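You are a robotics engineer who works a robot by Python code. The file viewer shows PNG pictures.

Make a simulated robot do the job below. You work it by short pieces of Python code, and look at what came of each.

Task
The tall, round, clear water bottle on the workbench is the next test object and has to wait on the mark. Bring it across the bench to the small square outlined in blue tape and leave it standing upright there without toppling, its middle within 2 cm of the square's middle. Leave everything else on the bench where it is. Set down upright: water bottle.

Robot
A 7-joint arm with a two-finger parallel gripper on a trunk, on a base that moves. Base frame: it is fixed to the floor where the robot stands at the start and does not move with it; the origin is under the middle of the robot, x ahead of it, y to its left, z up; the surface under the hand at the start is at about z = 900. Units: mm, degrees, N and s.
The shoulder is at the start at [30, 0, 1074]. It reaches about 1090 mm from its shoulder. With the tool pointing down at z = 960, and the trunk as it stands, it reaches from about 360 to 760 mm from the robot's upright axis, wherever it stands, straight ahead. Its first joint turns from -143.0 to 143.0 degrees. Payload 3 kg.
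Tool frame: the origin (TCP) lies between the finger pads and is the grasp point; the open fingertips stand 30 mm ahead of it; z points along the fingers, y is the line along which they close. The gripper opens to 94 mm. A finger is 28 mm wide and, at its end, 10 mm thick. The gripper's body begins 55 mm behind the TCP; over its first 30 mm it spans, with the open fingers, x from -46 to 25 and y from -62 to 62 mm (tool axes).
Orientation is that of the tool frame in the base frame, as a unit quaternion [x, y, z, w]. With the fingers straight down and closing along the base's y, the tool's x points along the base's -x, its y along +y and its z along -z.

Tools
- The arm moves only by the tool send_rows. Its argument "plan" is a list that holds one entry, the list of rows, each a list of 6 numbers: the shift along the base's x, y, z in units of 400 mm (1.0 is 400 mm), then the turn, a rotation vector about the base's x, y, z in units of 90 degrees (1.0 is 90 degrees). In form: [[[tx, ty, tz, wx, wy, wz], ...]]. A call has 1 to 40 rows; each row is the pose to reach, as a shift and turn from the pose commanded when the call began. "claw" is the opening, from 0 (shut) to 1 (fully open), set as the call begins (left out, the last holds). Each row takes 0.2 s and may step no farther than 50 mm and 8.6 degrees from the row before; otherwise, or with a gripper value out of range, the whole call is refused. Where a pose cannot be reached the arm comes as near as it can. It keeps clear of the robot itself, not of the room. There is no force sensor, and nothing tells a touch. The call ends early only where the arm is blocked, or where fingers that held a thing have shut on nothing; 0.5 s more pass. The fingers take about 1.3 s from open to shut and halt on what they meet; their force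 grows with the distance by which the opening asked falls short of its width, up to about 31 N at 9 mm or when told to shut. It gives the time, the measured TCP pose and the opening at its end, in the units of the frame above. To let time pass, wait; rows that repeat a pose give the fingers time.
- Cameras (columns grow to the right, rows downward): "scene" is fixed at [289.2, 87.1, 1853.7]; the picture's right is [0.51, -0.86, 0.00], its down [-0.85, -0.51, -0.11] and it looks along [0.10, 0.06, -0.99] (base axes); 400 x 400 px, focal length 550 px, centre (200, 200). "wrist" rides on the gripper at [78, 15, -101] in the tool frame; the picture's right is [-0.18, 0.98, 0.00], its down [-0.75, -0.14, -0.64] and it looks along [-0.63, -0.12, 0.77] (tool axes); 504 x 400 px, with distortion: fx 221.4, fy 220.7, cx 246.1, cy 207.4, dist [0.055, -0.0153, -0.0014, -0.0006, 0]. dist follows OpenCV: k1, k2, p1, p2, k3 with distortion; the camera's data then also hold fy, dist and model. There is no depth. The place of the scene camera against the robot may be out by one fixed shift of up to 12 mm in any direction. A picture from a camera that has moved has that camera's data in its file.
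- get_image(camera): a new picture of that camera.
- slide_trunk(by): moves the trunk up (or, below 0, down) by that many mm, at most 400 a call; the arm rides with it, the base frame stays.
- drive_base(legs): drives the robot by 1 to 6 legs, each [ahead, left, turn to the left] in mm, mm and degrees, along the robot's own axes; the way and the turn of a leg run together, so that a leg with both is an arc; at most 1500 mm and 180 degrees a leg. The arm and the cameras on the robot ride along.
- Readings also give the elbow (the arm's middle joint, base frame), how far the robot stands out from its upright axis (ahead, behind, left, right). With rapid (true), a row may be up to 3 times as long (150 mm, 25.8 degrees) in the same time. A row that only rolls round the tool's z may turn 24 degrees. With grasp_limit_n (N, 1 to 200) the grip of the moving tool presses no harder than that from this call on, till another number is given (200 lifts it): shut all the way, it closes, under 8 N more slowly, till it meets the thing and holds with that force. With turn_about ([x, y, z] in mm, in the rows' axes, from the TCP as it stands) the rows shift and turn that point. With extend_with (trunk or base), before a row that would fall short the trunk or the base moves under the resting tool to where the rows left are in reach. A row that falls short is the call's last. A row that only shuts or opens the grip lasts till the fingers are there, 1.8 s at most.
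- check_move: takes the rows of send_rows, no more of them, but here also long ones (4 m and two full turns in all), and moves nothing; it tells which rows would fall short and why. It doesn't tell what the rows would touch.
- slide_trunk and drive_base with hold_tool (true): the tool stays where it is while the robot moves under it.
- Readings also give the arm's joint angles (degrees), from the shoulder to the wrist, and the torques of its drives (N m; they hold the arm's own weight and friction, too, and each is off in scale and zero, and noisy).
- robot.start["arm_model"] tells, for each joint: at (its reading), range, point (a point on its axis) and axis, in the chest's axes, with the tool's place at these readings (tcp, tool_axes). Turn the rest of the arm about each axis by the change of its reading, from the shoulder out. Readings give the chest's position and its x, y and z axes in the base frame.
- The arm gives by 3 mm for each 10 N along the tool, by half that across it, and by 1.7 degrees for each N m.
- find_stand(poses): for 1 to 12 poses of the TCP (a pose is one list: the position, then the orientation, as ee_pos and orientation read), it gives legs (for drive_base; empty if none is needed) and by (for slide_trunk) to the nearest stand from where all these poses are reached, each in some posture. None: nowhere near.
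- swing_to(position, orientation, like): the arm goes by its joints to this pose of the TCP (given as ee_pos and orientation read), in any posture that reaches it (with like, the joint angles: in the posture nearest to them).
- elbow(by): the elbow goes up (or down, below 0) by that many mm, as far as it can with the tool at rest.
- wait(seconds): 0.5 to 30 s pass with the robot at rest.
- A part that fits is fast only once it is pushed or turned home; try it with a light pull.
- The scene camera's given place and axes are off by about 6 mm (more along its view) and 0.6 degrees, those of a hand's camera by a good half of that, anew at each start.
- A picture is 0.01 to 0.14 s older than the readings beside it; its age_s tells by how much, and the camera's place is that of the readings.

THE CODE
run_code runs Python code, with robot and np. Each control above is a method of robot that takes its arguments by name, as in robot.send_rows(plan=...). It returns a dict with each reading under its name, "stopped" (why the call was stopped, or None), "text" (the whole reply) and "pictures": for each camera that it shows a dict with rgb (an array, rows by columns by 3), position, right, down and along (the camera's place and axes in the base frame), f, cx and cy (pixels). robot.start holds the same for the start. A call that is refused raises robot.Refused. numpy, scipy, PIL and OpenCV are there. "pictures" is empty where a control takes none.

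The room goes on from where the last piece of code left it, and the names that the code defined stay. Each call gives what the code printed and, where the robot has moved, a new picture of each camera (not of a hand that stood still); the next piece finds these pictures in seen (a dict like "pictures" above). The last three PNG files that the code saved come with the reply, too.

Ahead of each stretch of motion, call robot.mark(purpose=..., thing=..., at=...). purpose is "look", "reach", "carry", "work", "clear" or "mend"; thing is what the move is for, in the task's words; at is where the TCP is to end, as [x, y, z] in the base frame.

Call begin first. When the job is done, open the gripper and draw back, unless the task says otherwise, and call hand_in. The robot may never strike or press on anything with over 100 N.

Request:
begin()

```text
The code runs in /workdir/runs/start0.
clock: 0.0
ee_pos: [519.4, -252.1, 1235.8]
orientation: [0.0, 1.0, 0.0, -0.001]
grip_width: 93.9
joint angles: [21.8, 11.0, 4.0, 15.7, -6.7, 28.0, -25.5]
joint torques: [-1.29, -18.02, -0.41, -4.39, -0.17, 0.39, -0.11]
elbow: [318.4, -158.4, 1543.6]
trunk travel left (down, up): [-166.0, 224.0]
robot x, y, heading: [-1.2, -2.5, -0.1]
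stands out: [586.0, 265.0, 239.0, 314.0]
chest position: [2.1, -0.8, 1158.6]
chest axes: [[1.0, 0.0, -0.0022], [0.0, 1.0, 0.0009], [0.0022, -0.0009, 1.0]]
at 0 s; pictures: scene, wrist
```

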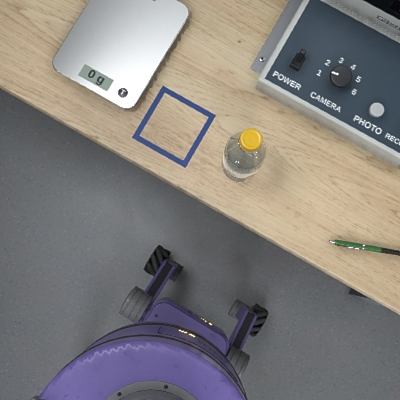

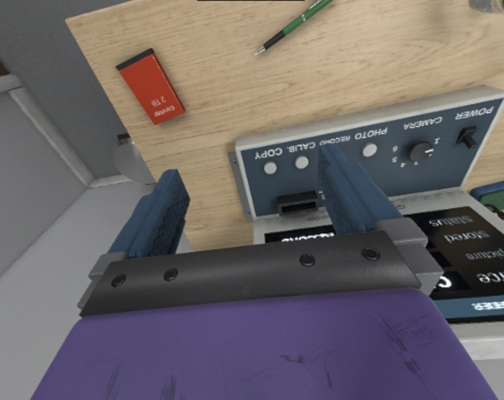

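```python
import cv2
from PIL import Image
S=robot.start
for k,v in S.items():
    if k!='pictures': print(k,v)
for c,p in S['pictures'].items():
    print(c,{k:v for k,v in p.items() if k!='rgb'})
sc=S['pictures']['scene']; wr=S['pictures']['wrist']
Image.fromarray(sc['rgb']).resize((1200,1200),Image.LANCZOS).save('s.png')
Image.fromarray(sc['rgb'][70:200,120:290]).resize((170*7,130*7),Image.BICUBIC).save('s2.png')
Image.fromarray(wr['rgb']).resize((1260,1000),Image.LANCZOS).save('w.png')
```

```text
stopped None
text clock: 0.0
ee_pos: [519.4, -252.1, 1235.8]
orientation: [0.0, 1.0, 0.0, -0.001]
grip_width: 93.9
joint angles: [21.8, 11.0, 4.0, 15.7, -6.7, 28.0, -25.5]
joint torques: [-1.29, -18.02, -0.41, -4.39, -0.17, 0.39, -0.11]
elbow: [318.4, -158.4, 1543.6]
trunk travel left (down, up): [-166.0, 224.0]
robot x, y, heading: [-1.2, -2.5, -0.1]
stands out: [586.0, 265.0, 239.0, 314.0]
chest position: [2.1, -0.8, 1158.6]
chest axes: [[1.0, 0.0, -0.0022], [0.0, 1.0, 0.0009], [0.0022, -0.0009, 1.0]]
clock 0.0
ee_pos [519.4, -252.1, 1235.8]
orientation [0.0, 1.0, 0.0, -0.001]
grip_width 93.9
joint angles [21.8, 11.0, 4.0, 15.7, -6.7, 28.0, -25.5]
joint torques [-1.29, -18.02, -0.41, -4.39, -0.17, 0.39, -0.11]
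elbow [318.4, -158.4, 1543.6]
trunk travel left (down, up) [-166.0, 224.0]
robot x, y, heading [-1.2, -2.5, -0.1]
stands out [586.0, 265.0, 239.0, 314.0]
chest position [2.1, -0.8, 1158.6]
chest axes [[1.0, 0.0, -0.0022], [0.0, 1.0, 0.0009], [0.0022, -0.0009, 1.0]]
arm_model {'at': [21.84, 10.96, 4.0, 15.73, -6.72, 27.98, -25.53], 'range': [[-141.0, 141.0], [-24.0, 37.0], [-36.0, 36.0], [-17.0, 37.0], [-164.0, 164.0], [-39.0, 39.0], [-172.0, 172.0]], 'point': [[27.7, 1.0, -84.1], [62.8, -13.1, 131.2], [129.4, -44.9, 245.8], [316.8, -155.7, 388.0], [378.0, -184.9, 381.0], [512.9, -249.1, 276.7], [513.0, -249.2, 216.7]], 'axis': [[0.0022, -0.0009, -1.0], [1.1158, 2.7848, -0.0001], [1.5617, -0.6258, -1.0814], [1.753, 3.5647, 0.4686], [0.8979, -0.4281, -0.1025], [1.2912, 2.7079, 0.0021], [0.0029, -0.0006, -1.0]], 'slides': [False, False, False, False, False, False, False], 'tcp': [513.4, -249.3, 81.7], 'tool_axes': [[-1.0, -0.0006, -0.0029], [-0.0006, 1.0, -0.0006], [0.0029, -0.0006, -1.0]]}
scene {'position': array([ 289.2,   87.1, 1853.7]), 'right': array([ 0.5119, -0.859 ,  0.    ]), 'down': array([-0.8535, -0.5086, -0.113 ]), 'along': array([ 0.0971,  0.0578, -0.9936]), 'f': 549.5, 'cx': 200.0, 'cy': 200.0, 'age_s': 0.052}
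wrist {'position': array([ 440.3, -237.8, 1336.3]), 'right': array([0.1835, 0.983 , 0.0011]), 'down': array([ 0.7543, -0.1415,  0.6411]), 'along': array([ 0.6304, -0.1169, -0.7675]), 'f': 221.4, 'cx': 246.1, 'cy': 207.4, 'fy': 220.7, 'dist': array([ 0.055 , -0.0153, -0.0014, -0.0006,  0.    ]), 'model': 'radial', 'age_s': 0.022}
at 0 s; pictures: s.png, s2.png, w.png
```

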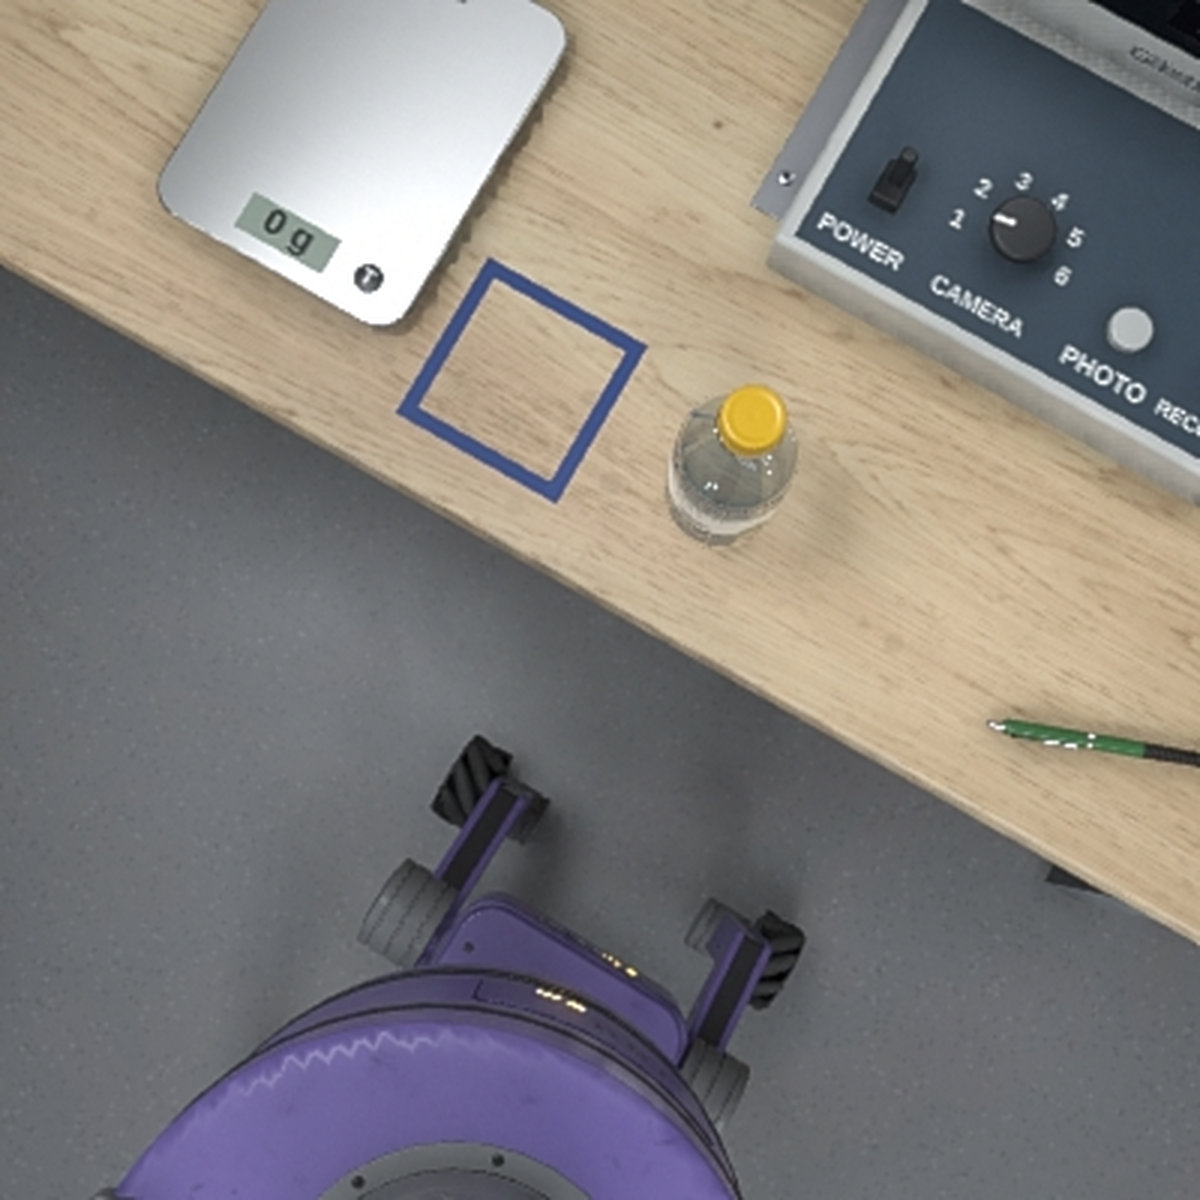

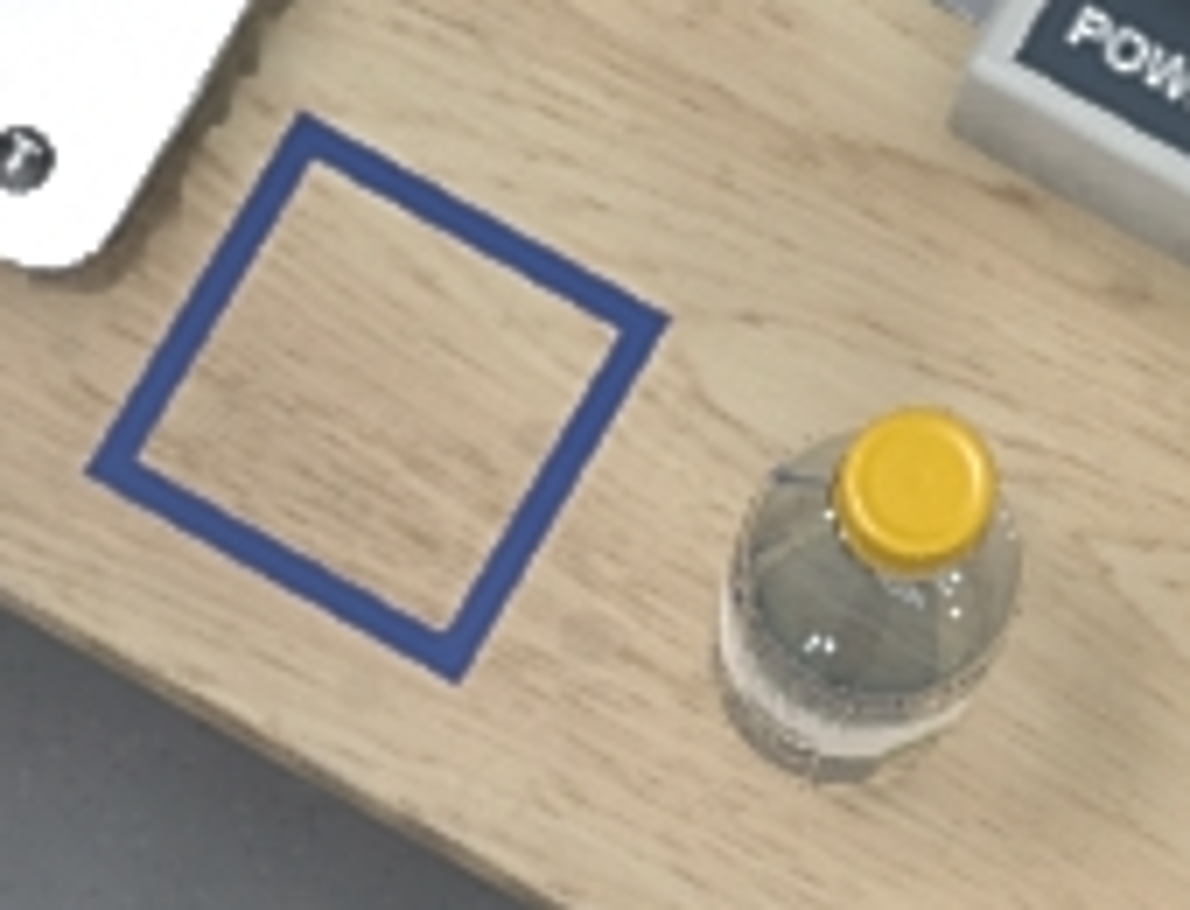

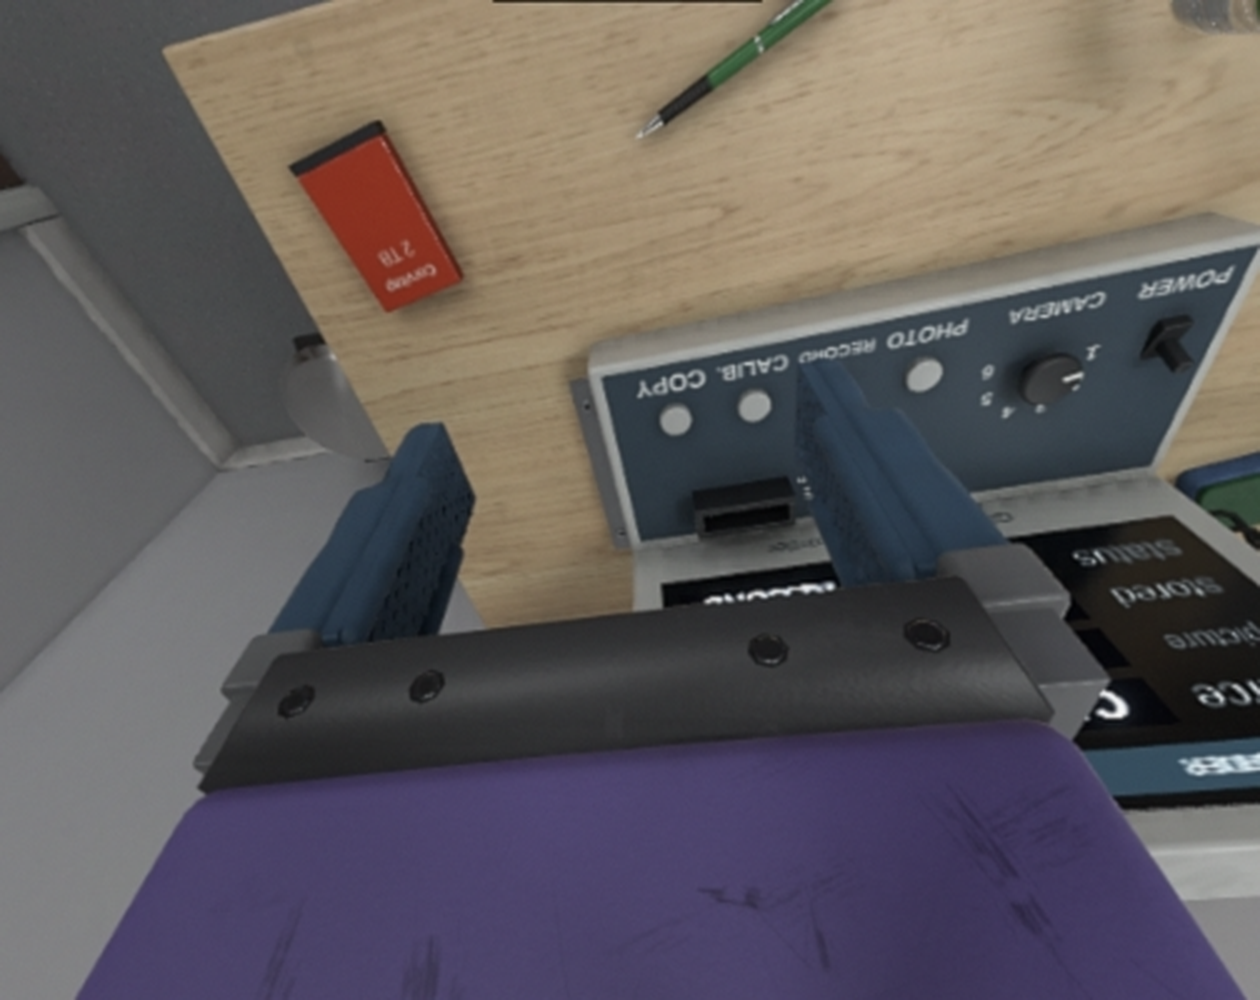

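```python
from scipy.spatial.transform import Rotation as R
def ray(p,u,v):
    if 'dist' in p and p['dist'] is not None:
        K=np.array([[p['f'],0,p['cx']],[0,p.get('fy',p['f']),p['cy']],[0,0,1]])
        x,y=cv2.undistortPoints(np.array([[[u,v]]],float),K,np.array(p['dist'],float))[0,0]
    else: x,y=(u-p['cx'])/p['f'],(v-p['cy'])/p['f']
    d=x*np.array(p['right'])+y*np.array(p['down'])+np.array(p['along'])
    return np.array(p['position'],float),d/np.linalg.norm(d)
def onz(p,u,v,z):
    o,d=ray(p,u,v); return o+d*(z-o[2])/d[2]
def proj(p,X):
    X=np.atleast_2d(X)-np.array(p['position'])
    c=np.stack([X@p['right'],X@p['down'],X@p['along']],1)
    K=np.array([[p['f'],0,p['cx']],[0,p.get('fy',p['f']),p['cy']],[0,0,1]])
    return cv2.projectPoints(c.astype(float),np.zeros(3),np.zeros(3),K,np.array(p.get('dist',np.zeros(5)),float))[0][:,0]
def tri(*rs):
    A=np.zeros((3,3));b=np.zeros(3)
    for o,d in rs:
        M=np.eye(3)-np.outer(d,d);A+=M;b+=M@o
    X=np.linalg.solve(A,b)
    return X,[np.linalg.norm(np.cross(X-o,d)) for o,d in rs]
np.set_printoptions(precision=1,suppress=True)
for n,a,b in [('photo',(1130,328),(924,375)),('knob',(1023,228),(1055,381)),('pen ring',(1091,741),(759,43)),('pen grip',(1144,749),(709,81)),('panel corner',(795,236),(1259,247))]:
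    print(n,tri(ray(sc,a[0]/3,a[1]/3),ray(wr,b[0]/2.5,b[1]/2.5)))
cs=[(303,110),(672,317),(458,687),(84,470)]
for z in (890,900,910):
    P=np.array([onz(sc,120+u/7,70+v/7,z) for u,v in cs]);print(z,P,P.mean(0))
for z in (1060,1080,1100,1120,1140):
    print(z,onz(sc,120+918/7,70+483/7,z), 'cap dia',155/7/549.5*np.dot(onz(sc,120+918/7,70+483/7,z)-sc['position'],sc['along']))
print('bottom',onz(sc,120+835/7,70+665/7,900))
print('edge',onz(sc,0,88,900),onz(sc,400,313,900))
print('device',onz(sc,770/3,268/3,900),onz(sc,400,505/3,900))
print('scale',onz(sc,400/3,320/3,915),onz(sc,565/3,50/3,915))
print('w bottle',onz(wr,1172/2.5,0,900),onz(wr,1200/2.5,30/2.5,900))
```

```text
photo (array([670.5, -40.2, 934.9]), [np.float64(1.9273305940948091), np.float64(1.927330594094778)])
knob (array([682.3,  42.2, 954.8]), [np.float64(2.047372182874859), np.float64(2.0473721828751765)])
pen ring (array([ 459.6, -149.2,  874.7]), [np.float64(1.9620747524328872), np.float64(1.9620747524329125)])
pen grip (array([ 472.4, -180. ,  868.8]), [np.float64(2.2374822598165687), np.float64(2.237482259816437)])
panel corner (array([618.6, 151.8, 937.1]), [np.float64(1.7961143289468164), np.float64(1.7961143289465011)])
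890 [[528.  306.6 890. ]
 [529.7 196.9 890. ]
 [419.1 194.6 890. ]
 [418.3 305.5 890. ]] [473.8 250.9 890. ]
900 [[525.5 304.3 900. ]
 [527.2 195.7 900. ]
 [417.7 193.4 900. ]
 [417.  303.3 900. ]] [471.9 249.2 900. ]
910 [[523.1 302.1 910. ]
 [524.7 194.6 910. ]
 [416.4 192.3 910. ]
 [415.6 301.  910. ]] [469.9 247.5 910. ]
1060 [ 483.   114.9 1060. ] cap dia 32.60130881660896
1080 [ 478.1  114.2 1080. ] cap dia 31.77980676755746
1100 [ 473.2  113.5 1100. ] cap dia 30.958304718505953
1120 [ 468.3  112.8 1120. ] cap dia 30.136802669454454
1140 [ 463.4  112.1 1140. ] cap dia 29.315300620402947
bottom [471.  114.9 900. ]
edge [372.5 553.  900. ] [ 390.4 -250.   900. ]
device [605.3 157.5 900. ] [ 610.6 -130.8  900. ]
scale [462.6 326.4 915. ] [653.5 328.4 915. ]
w bottle [483.8  72.3 900. ] [500.8  93.7 900. ]
at 0 s; pictures: none, as the robot has not moved
```

```python
cmd=np.array(S['ee_pos'],float)
def rows_for(pts,step=35,minrows=3):
    """smooth eased path through pts (absolute) from cmd"""
    P=np.vstack([cmd]+[np.array(p,float) for p in pts])
    s=np.r_[0,np.cumsum(np.linalg.norm(np.diff(P,axis=0),axis=1))]
    n=max(minrows,int(np.ceil(s[-1]*1.5/step)))
    t=np.arange(1,n+1)/n; e=(3*t**2-2*t**3)*s[-1]
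    Q=np.stack([np.interp(e,s,P[:,i]) for i in range(3)],1)
    return [list((q-cmd)/400)+[0,0,0] for q in Q]
chk=[list((np.array(p)-cmd)/400)+[0,0,0] for p in [(484,10,1215),(471,114,1180),(471,114,1090),(471,114,1140),(472,249,1140),(472,249,1090),(472,249,1220)]]
print(robot.check_move(plan=[chk])['text'])
```

```text
every row is in reach
at 0 s; pictures: scene, wrist
```

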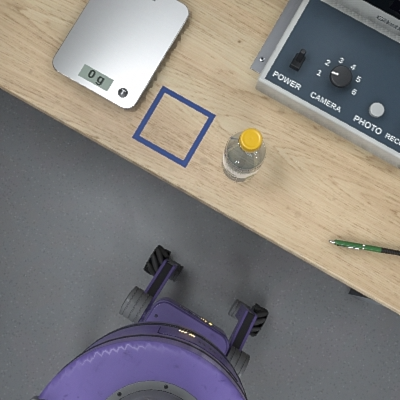

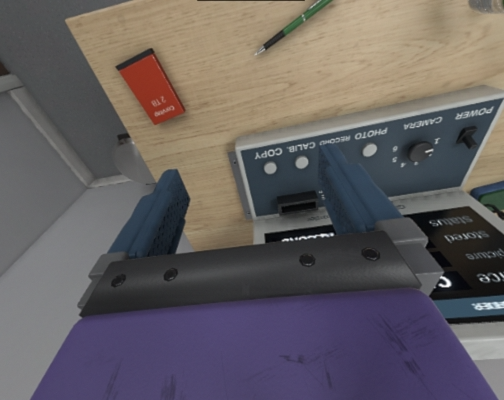

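```python
def go(pts,step=40,minrows=3,**kw):
    global cmd
    r=robot.send_rows(plan=[rows_for(pts,step,minrows)],**kw)
    cmd=np.array(pts[-1],float)
    print(r['text']); return r
robot.mark(purpose="reach",thing="water bottle",at=[484,10,1205])
r1=go([(484,10,1205)],step=45)
w1=robot.get_image(camera='wrist')['pictures']['wrist']
Image.fromarray(w1['rgb']).resize((1512,1200),Image.LANCZOS).save('w.png')
Image.fromarray(w1['rgb'][0:170,270:480]).resize((210*6,170*6),Image.BICUBIC).save('w2.png')
```

```text
clock: 3.0
ee_pos: [482.1, 11.8, 1207.9]
orientation: [0.0, 1.0, 0.0, -0.001]
grip_width: 93.9
joint angles: [2.5, 5.9, -4.1, 23.9, 8.5, 22.3, -3.4]
joint torques: [-0.94, -15.13, 1.91, -2.23, -0.18, 0.33, -0.13]
elbow: [287.2, 20.1, 1566.1]
joints allow a turn about the tool's z of: [200.0, -200.0]
trunk travel left (down, up): [-166.0, 224.0]
robot x, y, heading: [-1.2, -2.5, -0.1]
stands out: [538.0, 265.0, 241.0, 235.0]
chest position: [2.7, 1.3, 1157.8]
chest axes: [[1.0, 0.0, -0.0019], [0.0, 1.0, -0.0008], [0.0019, 0.0008, 1.0]]
at 3 s; pictures: scene, wrist, w.png, w2.png
```

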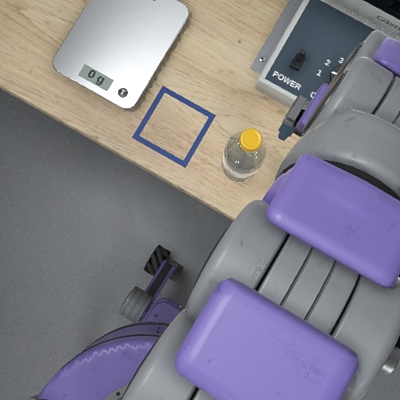

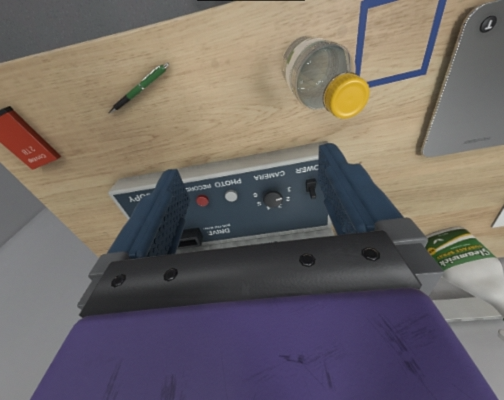

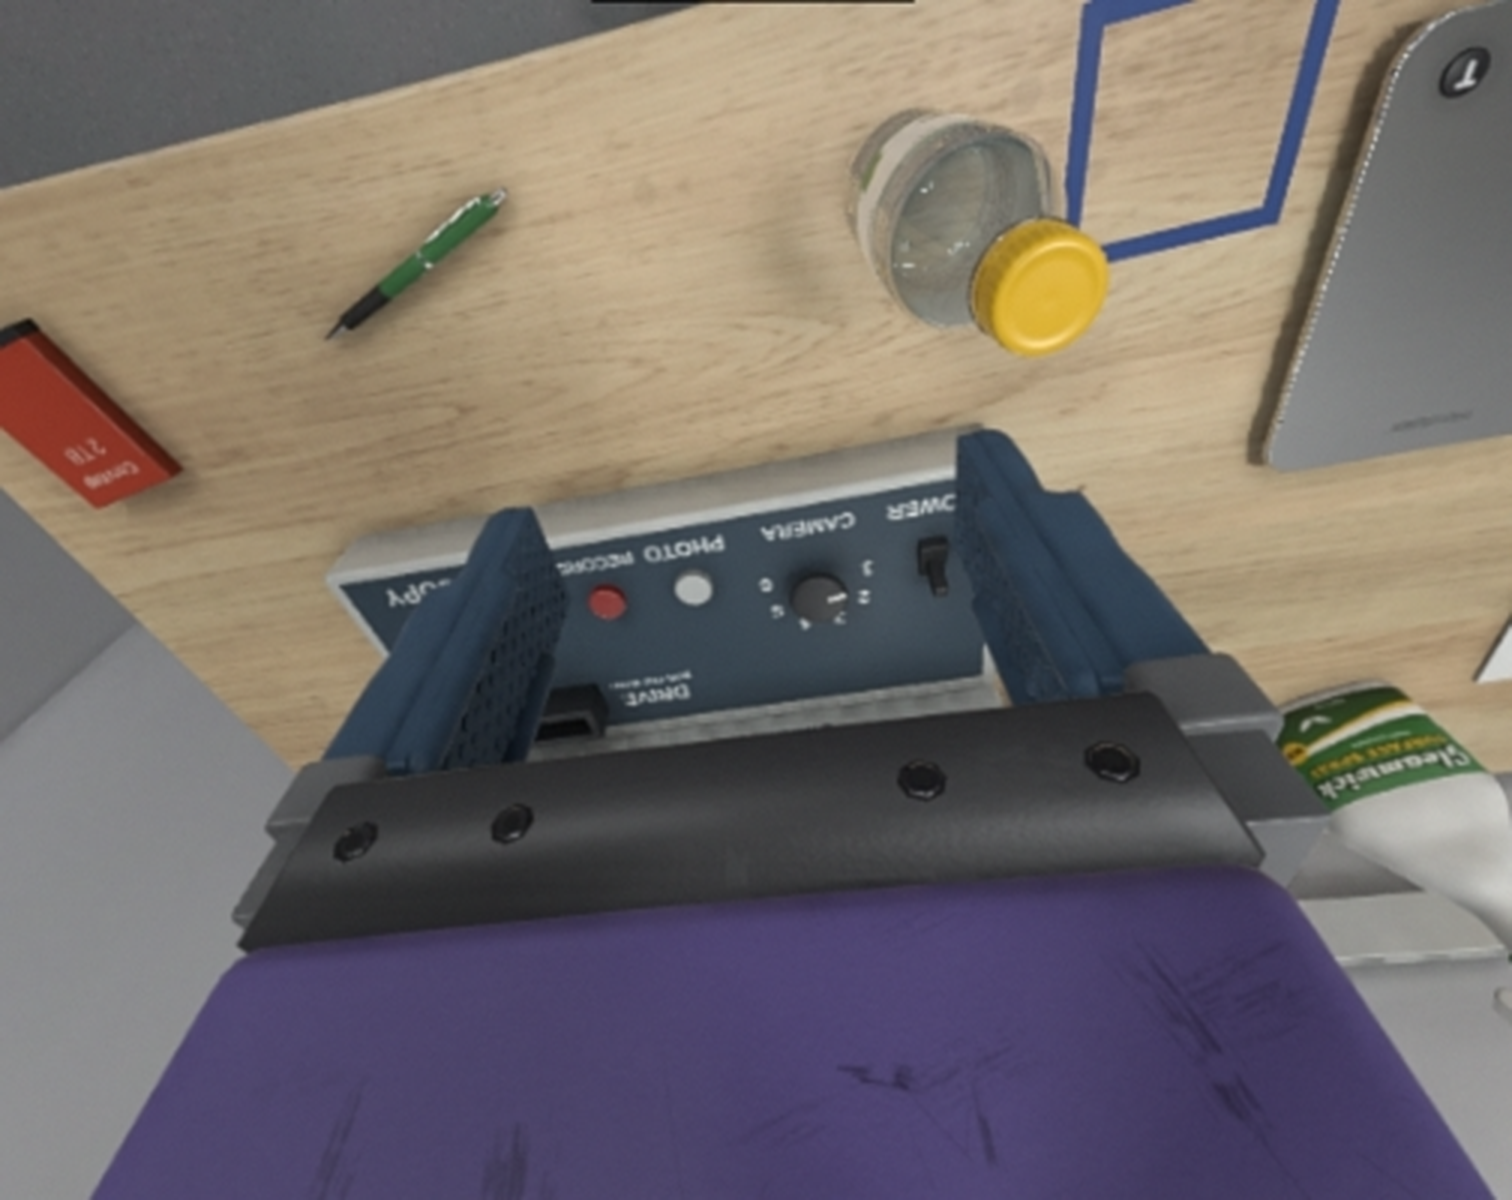

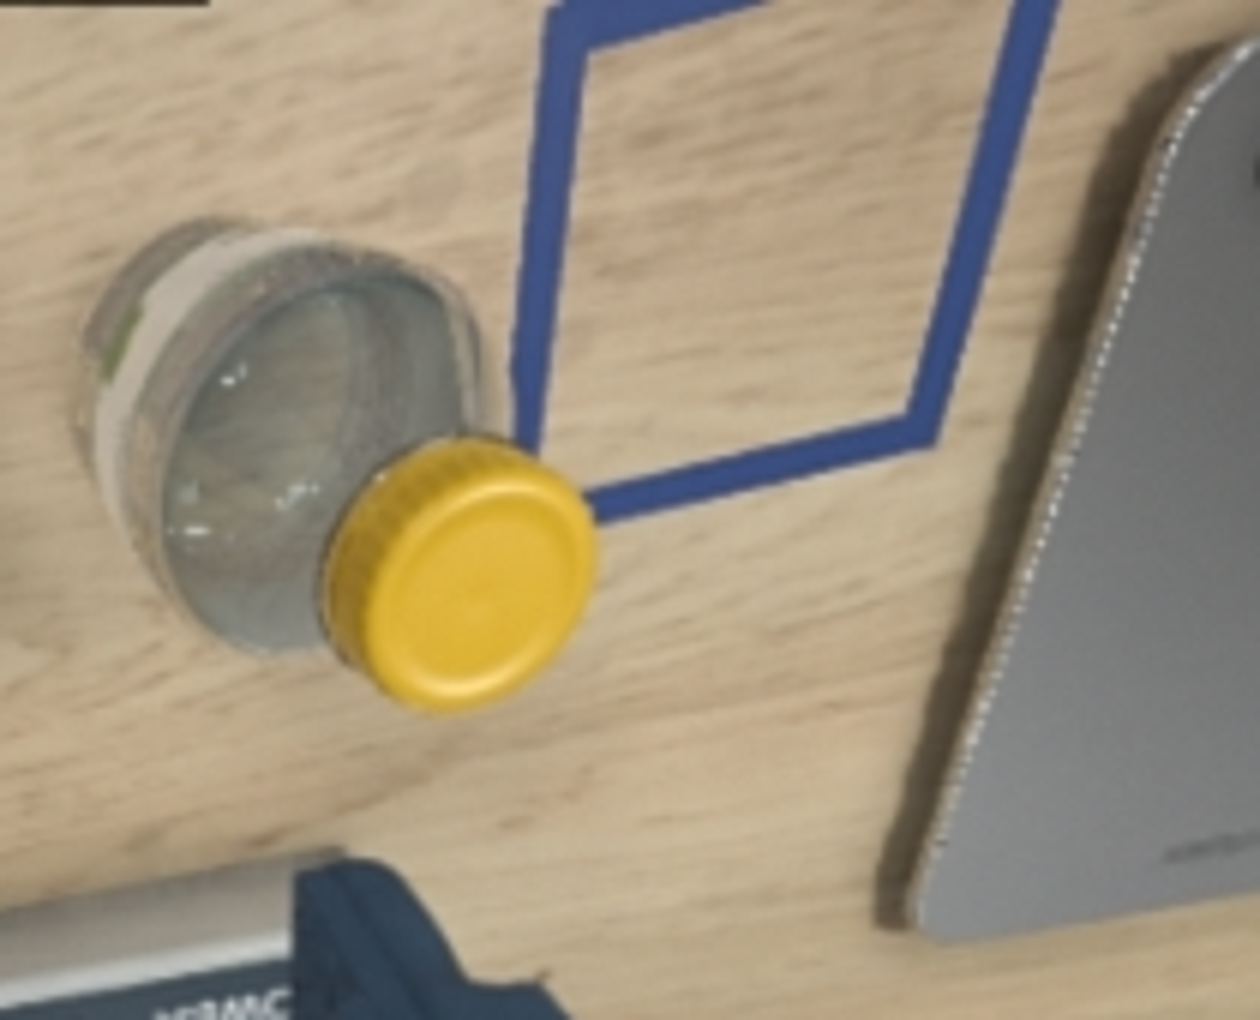

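```python
g=robot.get_image(camera='wrist');print(g['text']);w1=g['pictures']['wrist']
print({k:v for k,v in w1.items() if k!='rgb'})
def U(u,k,o=0): return o+(u+0.5)/k-0.5
for n,a,b in [('photo',(924,375),(694,589)),('pen ring',(759,43),(424,262)),('pen tip',(638,137),(328,337)),('drive',(388,311),(99,507)),('drive2',(460,280),(178,468))]:
    print(n,tri(ray(wr,U(a[0],2.5),U(a[1],2.5)),ray(w1,U(b[0],3),U(b[1],3))))
print('cap',tri(ray(sc,U(918,7,120),U(483,7,70)),ray(w1,U(482,6,270),U(590,6))))
print('sq far left',tri(ray(sc,U(303,7,120),U(110,7,70)),ray(w1,U(936,6,270),U(445,6))))
print('sq near right',tri(ray(sc,U(458,7,120),U(687,7,70)),ray(w1,U(547,6,270),U(8,6))))
for z in (880,890,900):
    print(z,onz(w1,U(936,6,270),U(445,6),z),onz(w1,U(547,6,270),U(8,6),z))
for z in (1060,1070,1080,1090,1100,1110):
    print(z,onz(w1,U(482,6,270),U(590,6),z))
# bench height by photometric match of the wood grain between the two hand pictures
def ortho(p,z,xr,yr,res=1.0):
    xs=np.arange(*xr,res);ys=np.arange(*yr,res)
    X,Y=np.meshgrid(xs,ys,indexing='ij')
    uv=proj(p,np.stack([X.ravel(),Y.ravel(),np.full(X.size,z)],1)).reshape(*X.shape,2).astype(np.float32)
    return cv2.remap(p['rgb'],uv[...,0],uv[...,1],cv2.INTER_CUBIC)
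def hp(a):
    a=a.astype(np.float32).mean(2);return cv2.GaussianBlur(a,(0,0),1)-cv2.GaussianBlur(a,(0,0),6)
for z in range(876,916,3):
    a=hp(ortho(wr,z,(505,590),(-180,50)));b=hp(ortho(w1,z,(495,600),(-180,50)))
    m=cv2.matchTemplate(b,a,cv2.TM_CCOEFF_NORMED);print(z,round(float(m.max()),3),m.argmax()-10)
```

```text
taken
{'position': array([ 404.8,   26. , 1308.1]), 'right': array([ 0.2,  1. , -0. ]), 'down': array([ 0.8, -0.1,  0.6]), 'along': array([ 0.6, -0.1, -0.8]), 'f': 221.4, 'cx': 246.1, 'cy': 207.4, 'fy': 220.7, 'dist': array([ 0.1, -0. , -0. , -0. ,  0. ]), 'model': 'radial', 'age_s': 0.044}
photo (array([658.6, -52. , 957.2]), [np.float64(0.3666910375728829), np.float64(0.366691037573138)])
pen ring (array([ 456.7, -155.7,  904. ]), [np.float64(0.5078478602181683), np.float64(0.5078478602181573)])
pen tip (array([ 485.8, -231.7,  897.9]), [np.float64(1.1109651202290336), np.float64(1.1109651202291577)])
drive (array([ 557.6, -435. ,  907.5]), [np.float64(0.5542252276627947), np.float64(0.5542252276630883)])
drive2 (array([ 547.2, -377.6,  894.6]), [np.float64(2.2525200729257633), np.float64(2.2525200729259462)])
cap (array([ 481.8,  115.3, 1068.2]), [np.float64(0.5705737057503533), np.float64(0.5705737057504678)])
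sq far left (array([536.9, 315.3, 856.6]), [np.float64(0.33114190390391185), np.float64(0.33114190390407205)])
sq near right (array([423.2, 200. , 841.1]), [np.float64(2.8686780290663734), np.float64(2.868678029066392)])
880 [530.4 300.3 880. ] [419.3 184.4 880. ]
890 [527.5 293.9 890. ] [418.9 180.7 890. ]
900 [524.5 287.5 900. ] [418.6 177.  900. ]
1060 [ 485.   118.3 1060. ]
1070 [ 481.8  114.5 1070. ]
1080 [ 478.5  110.8 1080. ]
1090 [ 475.3  107.1 1090. ]
1100 [ 472.1  103.4 1100. ]
1110 [ 468.8   99.7 1110. ]
876 0.307 1
879 0.373 0
882 0.452 0
885 0.545 0
888 0.654 0
891 0.768 -1
894 0.887 -1
897 0.901 -1
900 0.807 -1
903 0.668 -1
906 0.567 -2
909 0.489 -2
912 0.418 -2
915 0.361 -2
at 3 s; pictures: none, as the robot has not moved
```

```python
robot.mark(purpose="reach",thing="water bottle",at=[472,103,1160])
r2=go([(478,55,1195),(474,88,1177),(472,103,1160)],step=35,claw=0.75)
g=robot.get_image(camera='wrist');w2=g['pictures']['wrist']
print({k:v for k,v in g.items() if k!='pictures'})
print(w2['position'],r2['pictures']['wrist']['position'] if r2['pictures'] else None)
Image.fromarray(w2['rgb']).resize((1512,1200),Image.LANCZOS).save('w.png')
Image.fromarray(w2['rgb'][0:200,140:390]).resize((250*5,200*5),Image.BICUBIC).save('w2.png')
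```

```text
clock: 4.5
ee_pos: [471.6, 104.8, 1162.7]
orientation: [0.0, 1.0, 0.0, -0.001]
grip_width: 71.1
joint angles: [-7.6, 6.7, -7.0, 25.4, 15.5, 19.7, 4.3]
joint torques: [-1.13, -15.31, 2.18, -3.74, -0.22, 0.4, -0.13]
elbow: [289.7, 87.6, 1543.1]
joints allow a turn about the tool's z of: [190.0, -210.0]
trunk travel left (down, up): [-166.0, 224.0]
robot x, y, heading: [-1.2, -2.5, -0.1]
stands out: [526.0, 265.0, 243.0, 235.0]
chest position: [2.2, 2.4, 1159.4]
chest axes: [[1.0, 0.0, -0.0018], [0.0, 1.0, -0.0014], [0.0018, 0.0014, 1.0]]
{'stopped': None, 'text': 'taken', 'taken': ''}
[ 392.4  119.3 1262.7] None
at 5 s; pictures: scene, wrist, w.png, w2.png
```

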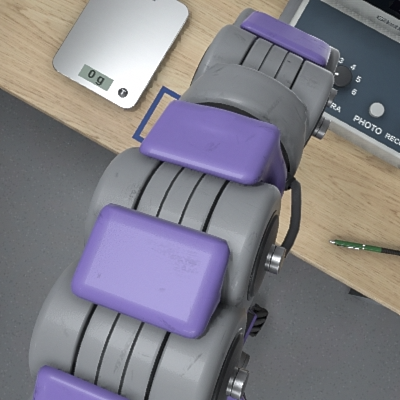

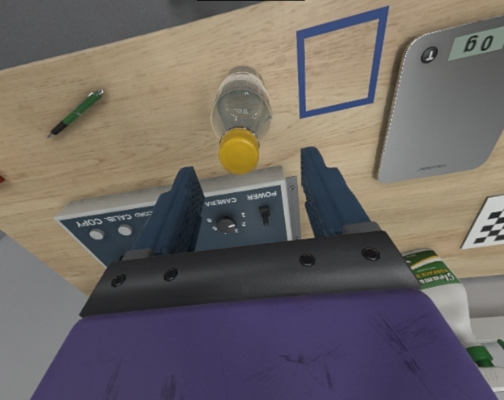

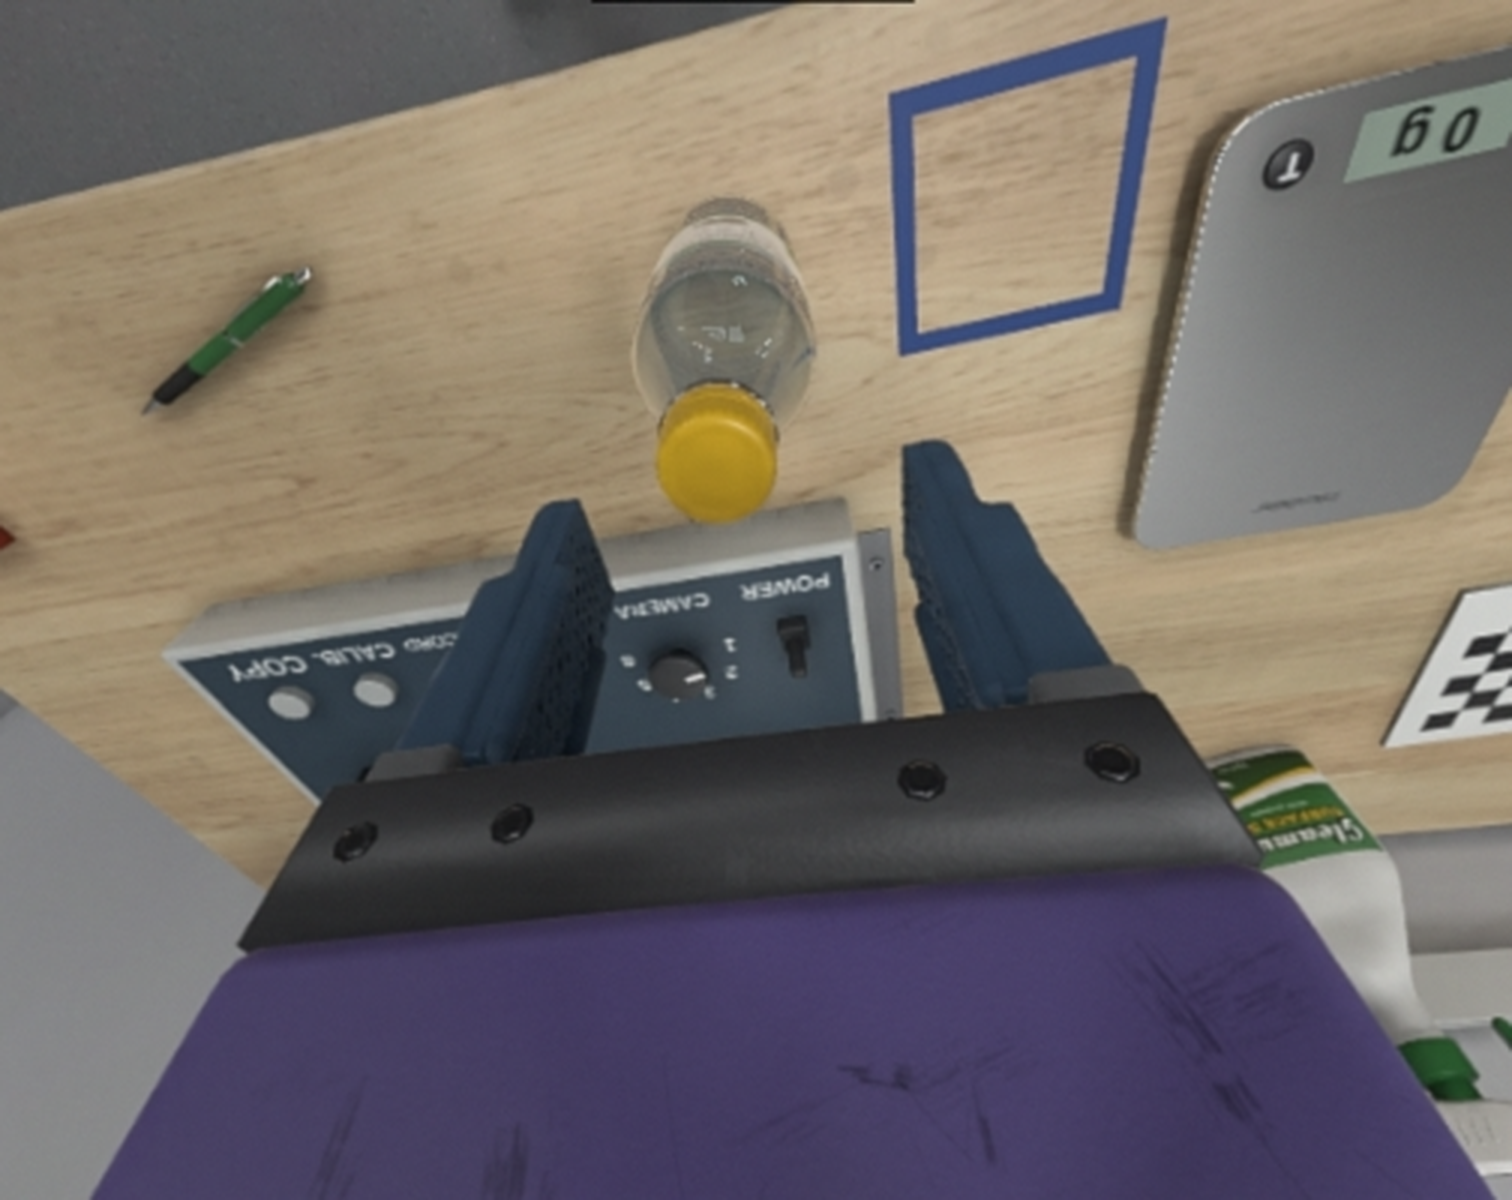

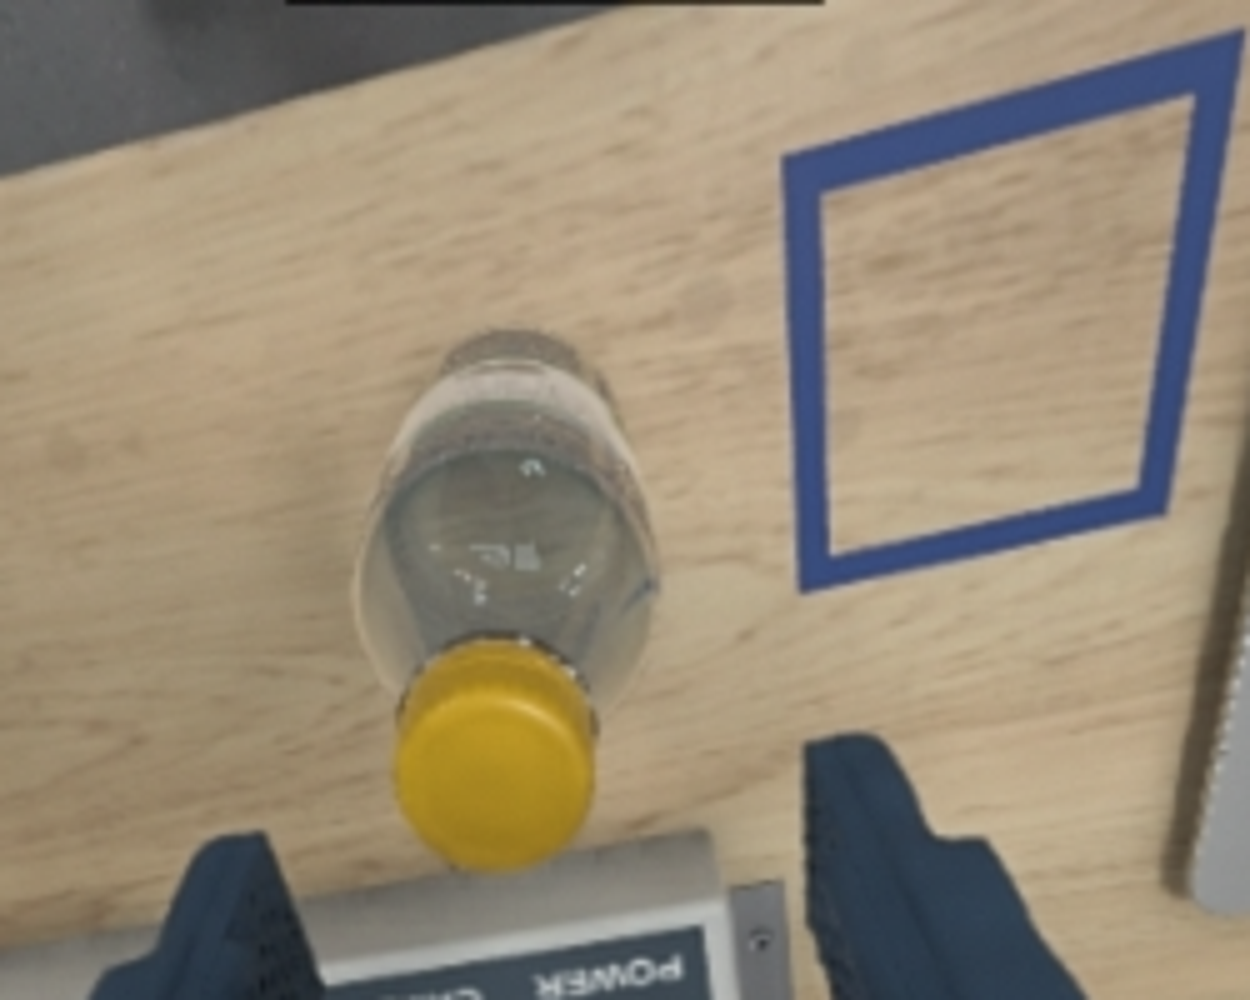

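```python
from scipy.optimize import least_squares
def capcont(p,k=6):
    im=cv2.resize(p['rgb'],None,fx=k,fy=k,interpolation=cv2.INTER_CUBIC)
    h=cv2.cvtColor(im,cv2.COLOR_RGB2HSV)
    m=((h[...,0]>15)&(h[...,0]<30)&(h[...,1]>140)&(h[...,2]>80)).astype(np.uint8)
    c=max(cv2.findContours(m,cv2.RETR_EXTERNAL,cv2.CHAIN_APPROX_NONE)[0],key=cv2.contourArea)[:,0]
    return (c+0.5)/k-0.5
th=np.linspace(0,2*np.pi,90,endpoint=False);D=np.stack([np.cos(th),np.sin(th)],1)
def ring(x,y,z,r): return np.c_[x+r*D[:,0],y+r*D[:,1],np.full(len(D),z)]
def capmodel(q):
    x,y,z,r,h=q
    return np.vstack([ring(x,y,z,r-1.5),ring(x,y,z-1.5,r),ring(x,y,z-h,r)])
def fit(ps):
    sup=[(capcont(p)@D.T).max(0) for p in ps]
    f=lambda q:np.concatenate([(proj(p,capmodel(q))@D.T).max(0)-s for p,s in zip(ps,sup)])
    o=least_squares(f,[472,103,1100,15,15]);return o.x,np.sqrt(np.mean(o.fun**2))
q,e=fit([w1,w2]);print(q,e)
cs2=[(781,156),(1244,30),(1168,515),(799,594)]
for z in (896,900):
    P=np.array([onz(w2,U(u,5,140),U(v,5),z) for u,v in cs2]);print(P,P.mean(0))
print(tri(ray(w2,U(1168,5,140),U(515,5)),ray(w1,U(936,6,270),U(445,6))))
print(tri(ray(w2,U(781,5,140),U(156,5)),ray(w1,U(547,6,270),U(8,6))))
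# overlay
im=cv2.resize(w2['rgb'],None,fx=4,fy=4,interpolation=cv2.INTER_CUBIC)
def dots(im,p,X,c,k=4,r=1):
    for u,v in proj(p,X): cv2.circle(im,(int((u+.5)*k),int((v+.5)*k)),r,c,-1)
dots(im,w2,capmodel(q),(255,0,0))
for z in (900,1040): dots(im,w2,ring(q[0],q[1],z,31),(0,255,0))
T=np.array(r2['ee_pos'])
for sy in (-1,1):
    dots(im,w2,np.array([T+[dx,sy*35.5,-dz] for dx in (-14,-7,0,7,14) for dz in (30,15,0)]),(255,255,0),r=3)
Image.fromarray(im[100:1100,500:1600]).save('o.png')
print('finger corners',onz(w2,U(263,5,140),U(832,5),T[2]-30)-T,onz(w2,U(806,5,140),U(745,5),T[2]-30)-T)
```

```text
[ 469.1   99.1 1109.4   15.2   17.6] 0.7774360404334738
[[417.  178.7 896. ]
 [415.5 287.6 896. ]
 [524.7 290.5 896. ]
 [526.1 180.7 896. ]] [470.8 234.4 896. ]
[[416.8 178.  900. ]
 [415.2 285.8 900. ]
 [523.2 288.7 900. ]
 [524.7 180.1 900. ]] [470.  233.1 900. ]
(array([526.8, 293.1, 891. ]), [np.float64(0.37132134400888106), np.float64(0.37132134400881434)])
(array([418. , 179.2, 893.7]), [np.float64(0.8167783937053883), np.float64(0.8167783937053533)])
finger corners [-14.  -33.9 -30. ] [-13.2  36.7 -30. ]
at 5 s; pictures: o.png
```

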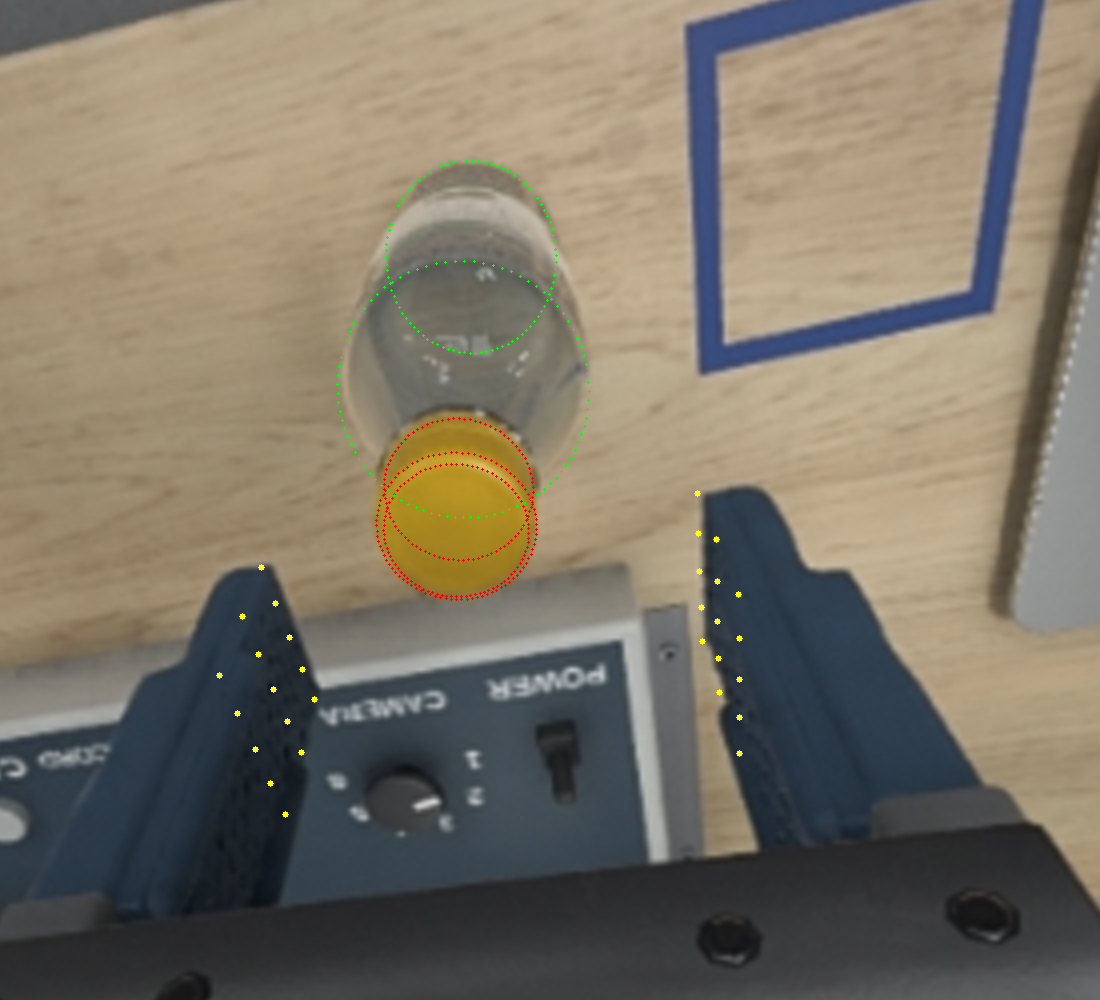

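```python
cmd=np.array(r2['ee_pos'],float)
G=np.array([468.5,98,1122.])
robot.mark(purpose="reach",thing="water bottle",at=list(G))
r3=go([G],step=18,claw=0.55)
w3=robot.get_image(camera='wrist')['pictures']['wrist']
print(fit([w1,w2,w3]),fit([w2,w3]))
im=cv2.resize(w3['rgb'],None,fx=4,fy=4,interpolation=cv2.INTER_CUBIC)
dots(im,w3,capmodel(q),(255,0,0))
Image.fromarray(im[100:1100,500:1600]).save('o.png')
```

```text
clock: 5.6
ee_pos: [469.1, 98.2, 1121.9]
orientation: [-0.001, 1.0, 0.0, -0.003]
grip_width: 51.7
joint angles: [-8.0, 7.6, -6.4, 26.8, 15.3, 17.0, 3.2]
joint torques: [-2.0, -15.32, 1.85, -3.2, -0.14, 0.53, -0.04]
elbow: [308.1, 88.8, 1521.7]
joints allow a turn about the tool's z of: [190.0, -210.0]
trunk travel left (down, up): [-166.0, 224.0]
robot x, y, heading: [-1.2, -2.5, -0.1]
stands out: [522.0, 265.0, 242.0, 235.0]
chest position: [2.5, 2.2, 1159.3]
chest axes: [[1.0, 0.0, -0.0021], [0.0, 1.0, -0.0013], [0.0021, 0.0013, 1.0]]
(array([ 468.8,   98.7, 1108.6,   15.2,   18.2]), np.float64(1.0870659954482573)) (array([ 471.5,   97.7, 1103.2,   15.8,   18.9]), np.float64(0.3785033827626941))
at 6 s; pictures: scene, wrist, o.png
```

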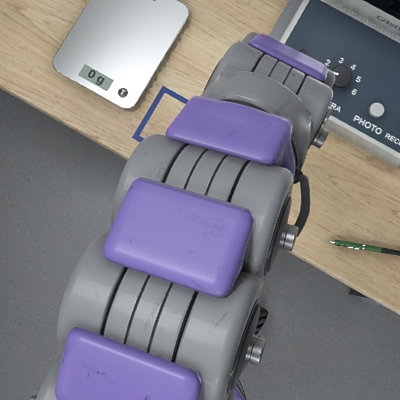

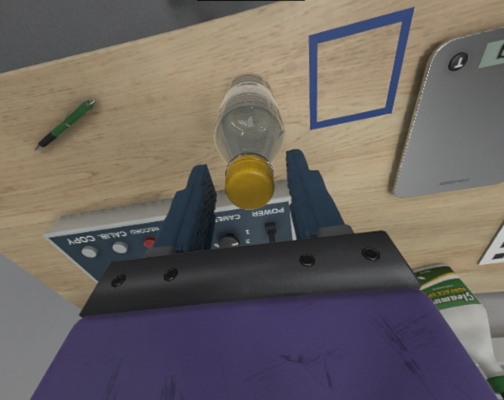

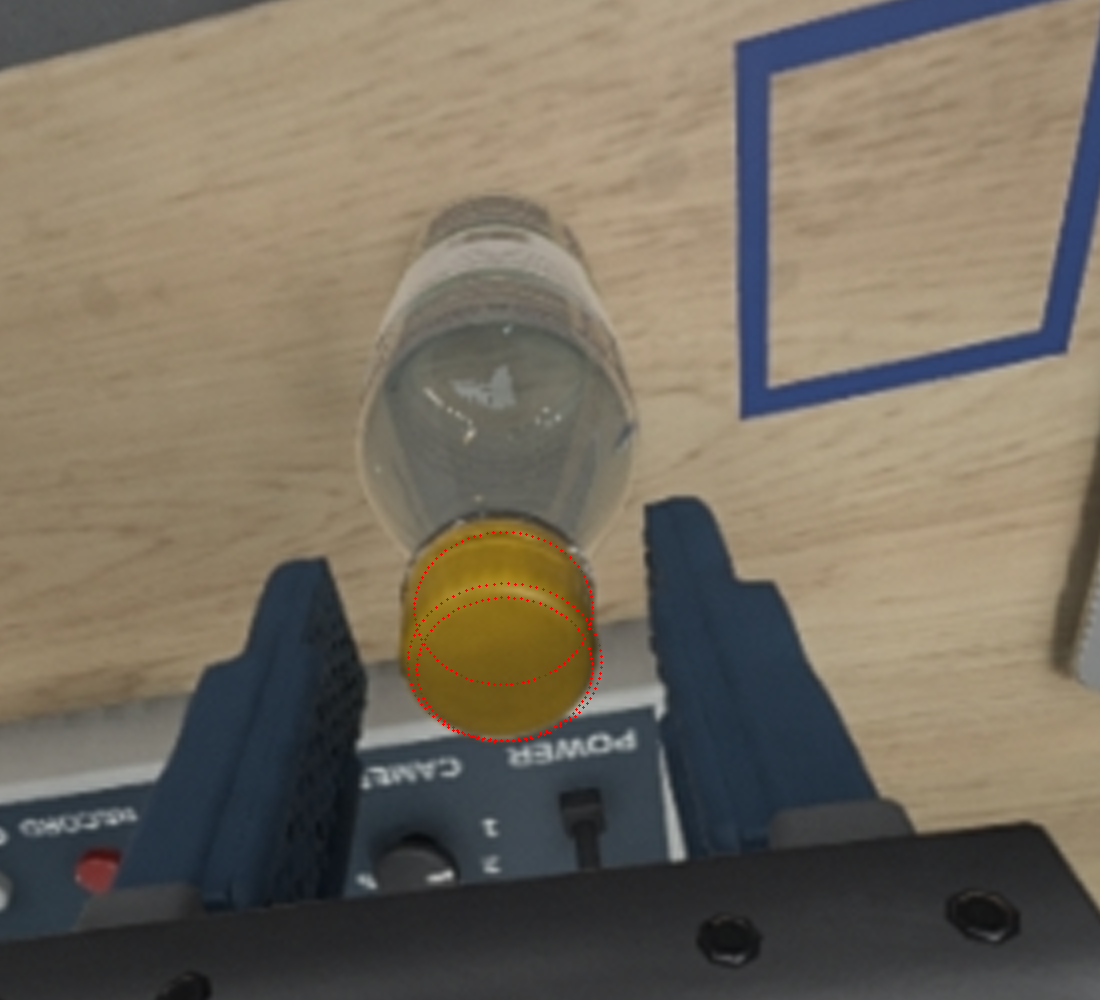

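```python
G=np.array([469.3,97.2,1118.])
robot.mark(purpose="reach",thing="water bottle",at=list(G))
go([G],minrows=1,claw=0.43)
r4=robot.send_rows(plan=[[[0,0,0,0,0,0]]],claw=0.0);print(r4['text'])
w4=robot.get_image(camera='wrist')['pictures']['wrist']
im=cv2.resize(w4['rgb'],None,fx=4,fy=4,interpolation=cv2.INTER_CUBIC)
Image.fromarray(im[100:1100,500:1600]).save('o.png')
```

```text
clock: 6.3
ee_pos: [467.7, 96.3, 1117.3]
orientation: [-0.001, 1.0, 0.0, 0.0]
grip_width: 40.1
joint angles: [-8.1, 7.7, -6.3, 26.9, 15.2, 16.6, 3.0]
joint torques: [-1.17, -14.51, 1.72, -3.17, -0.17, 0.4, -0.04]
elbow: [310.8, 87.3, 1519.7]
joints allow a turn about the tool's z of: [190.0, -210.0]
trunk travel left (down, up): [-166.0, 224.0]
robot x, y, heading: [-1.2, -2.5, -0.1]
stands out: [521.0, 265.0, 242.0, 235.0]
chest position: [2.4, 2.2, 1159.3]
chest axes: [[1.0, 0.0, -0.002], [0.0, 1.0, -0.0012], [0.002, 0.0012, 1.0]]
clock: 7.1
ee_pos: [468.1, 98.0, 1117.1]
orientation: [-0.001, 1.0, -0.001, 0.0]
grip_width: 31.6
joint angles: [-8.1, 7.6, -6.3, 26.9, 15.2, 16.6, 3.1]
joint torques: [-1.55, -13.09, 1.52, -0.74, -0.24, 0.83, -0.09]
elbow: [310.8, 87.3, 1519.7]
joints allow a turn about the tool's z of: [190.0, -210.0]
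trunk travel left (down, up): [-166.0, 224.0]
robot x, y, heading: [-1.2, -2.5, -0.1]
stands out: [522.0, 265.0, 242.0, 235.0]
chest position: [2.3, 2.3, 1159.4]
chest axes: [[1.0, 0.0, -0.0019], [0.0, 1.0, -0.0013], [0.0019, 0.0013, 1.0]]
at 7 s; pictures: scene, wrist, o.png
```

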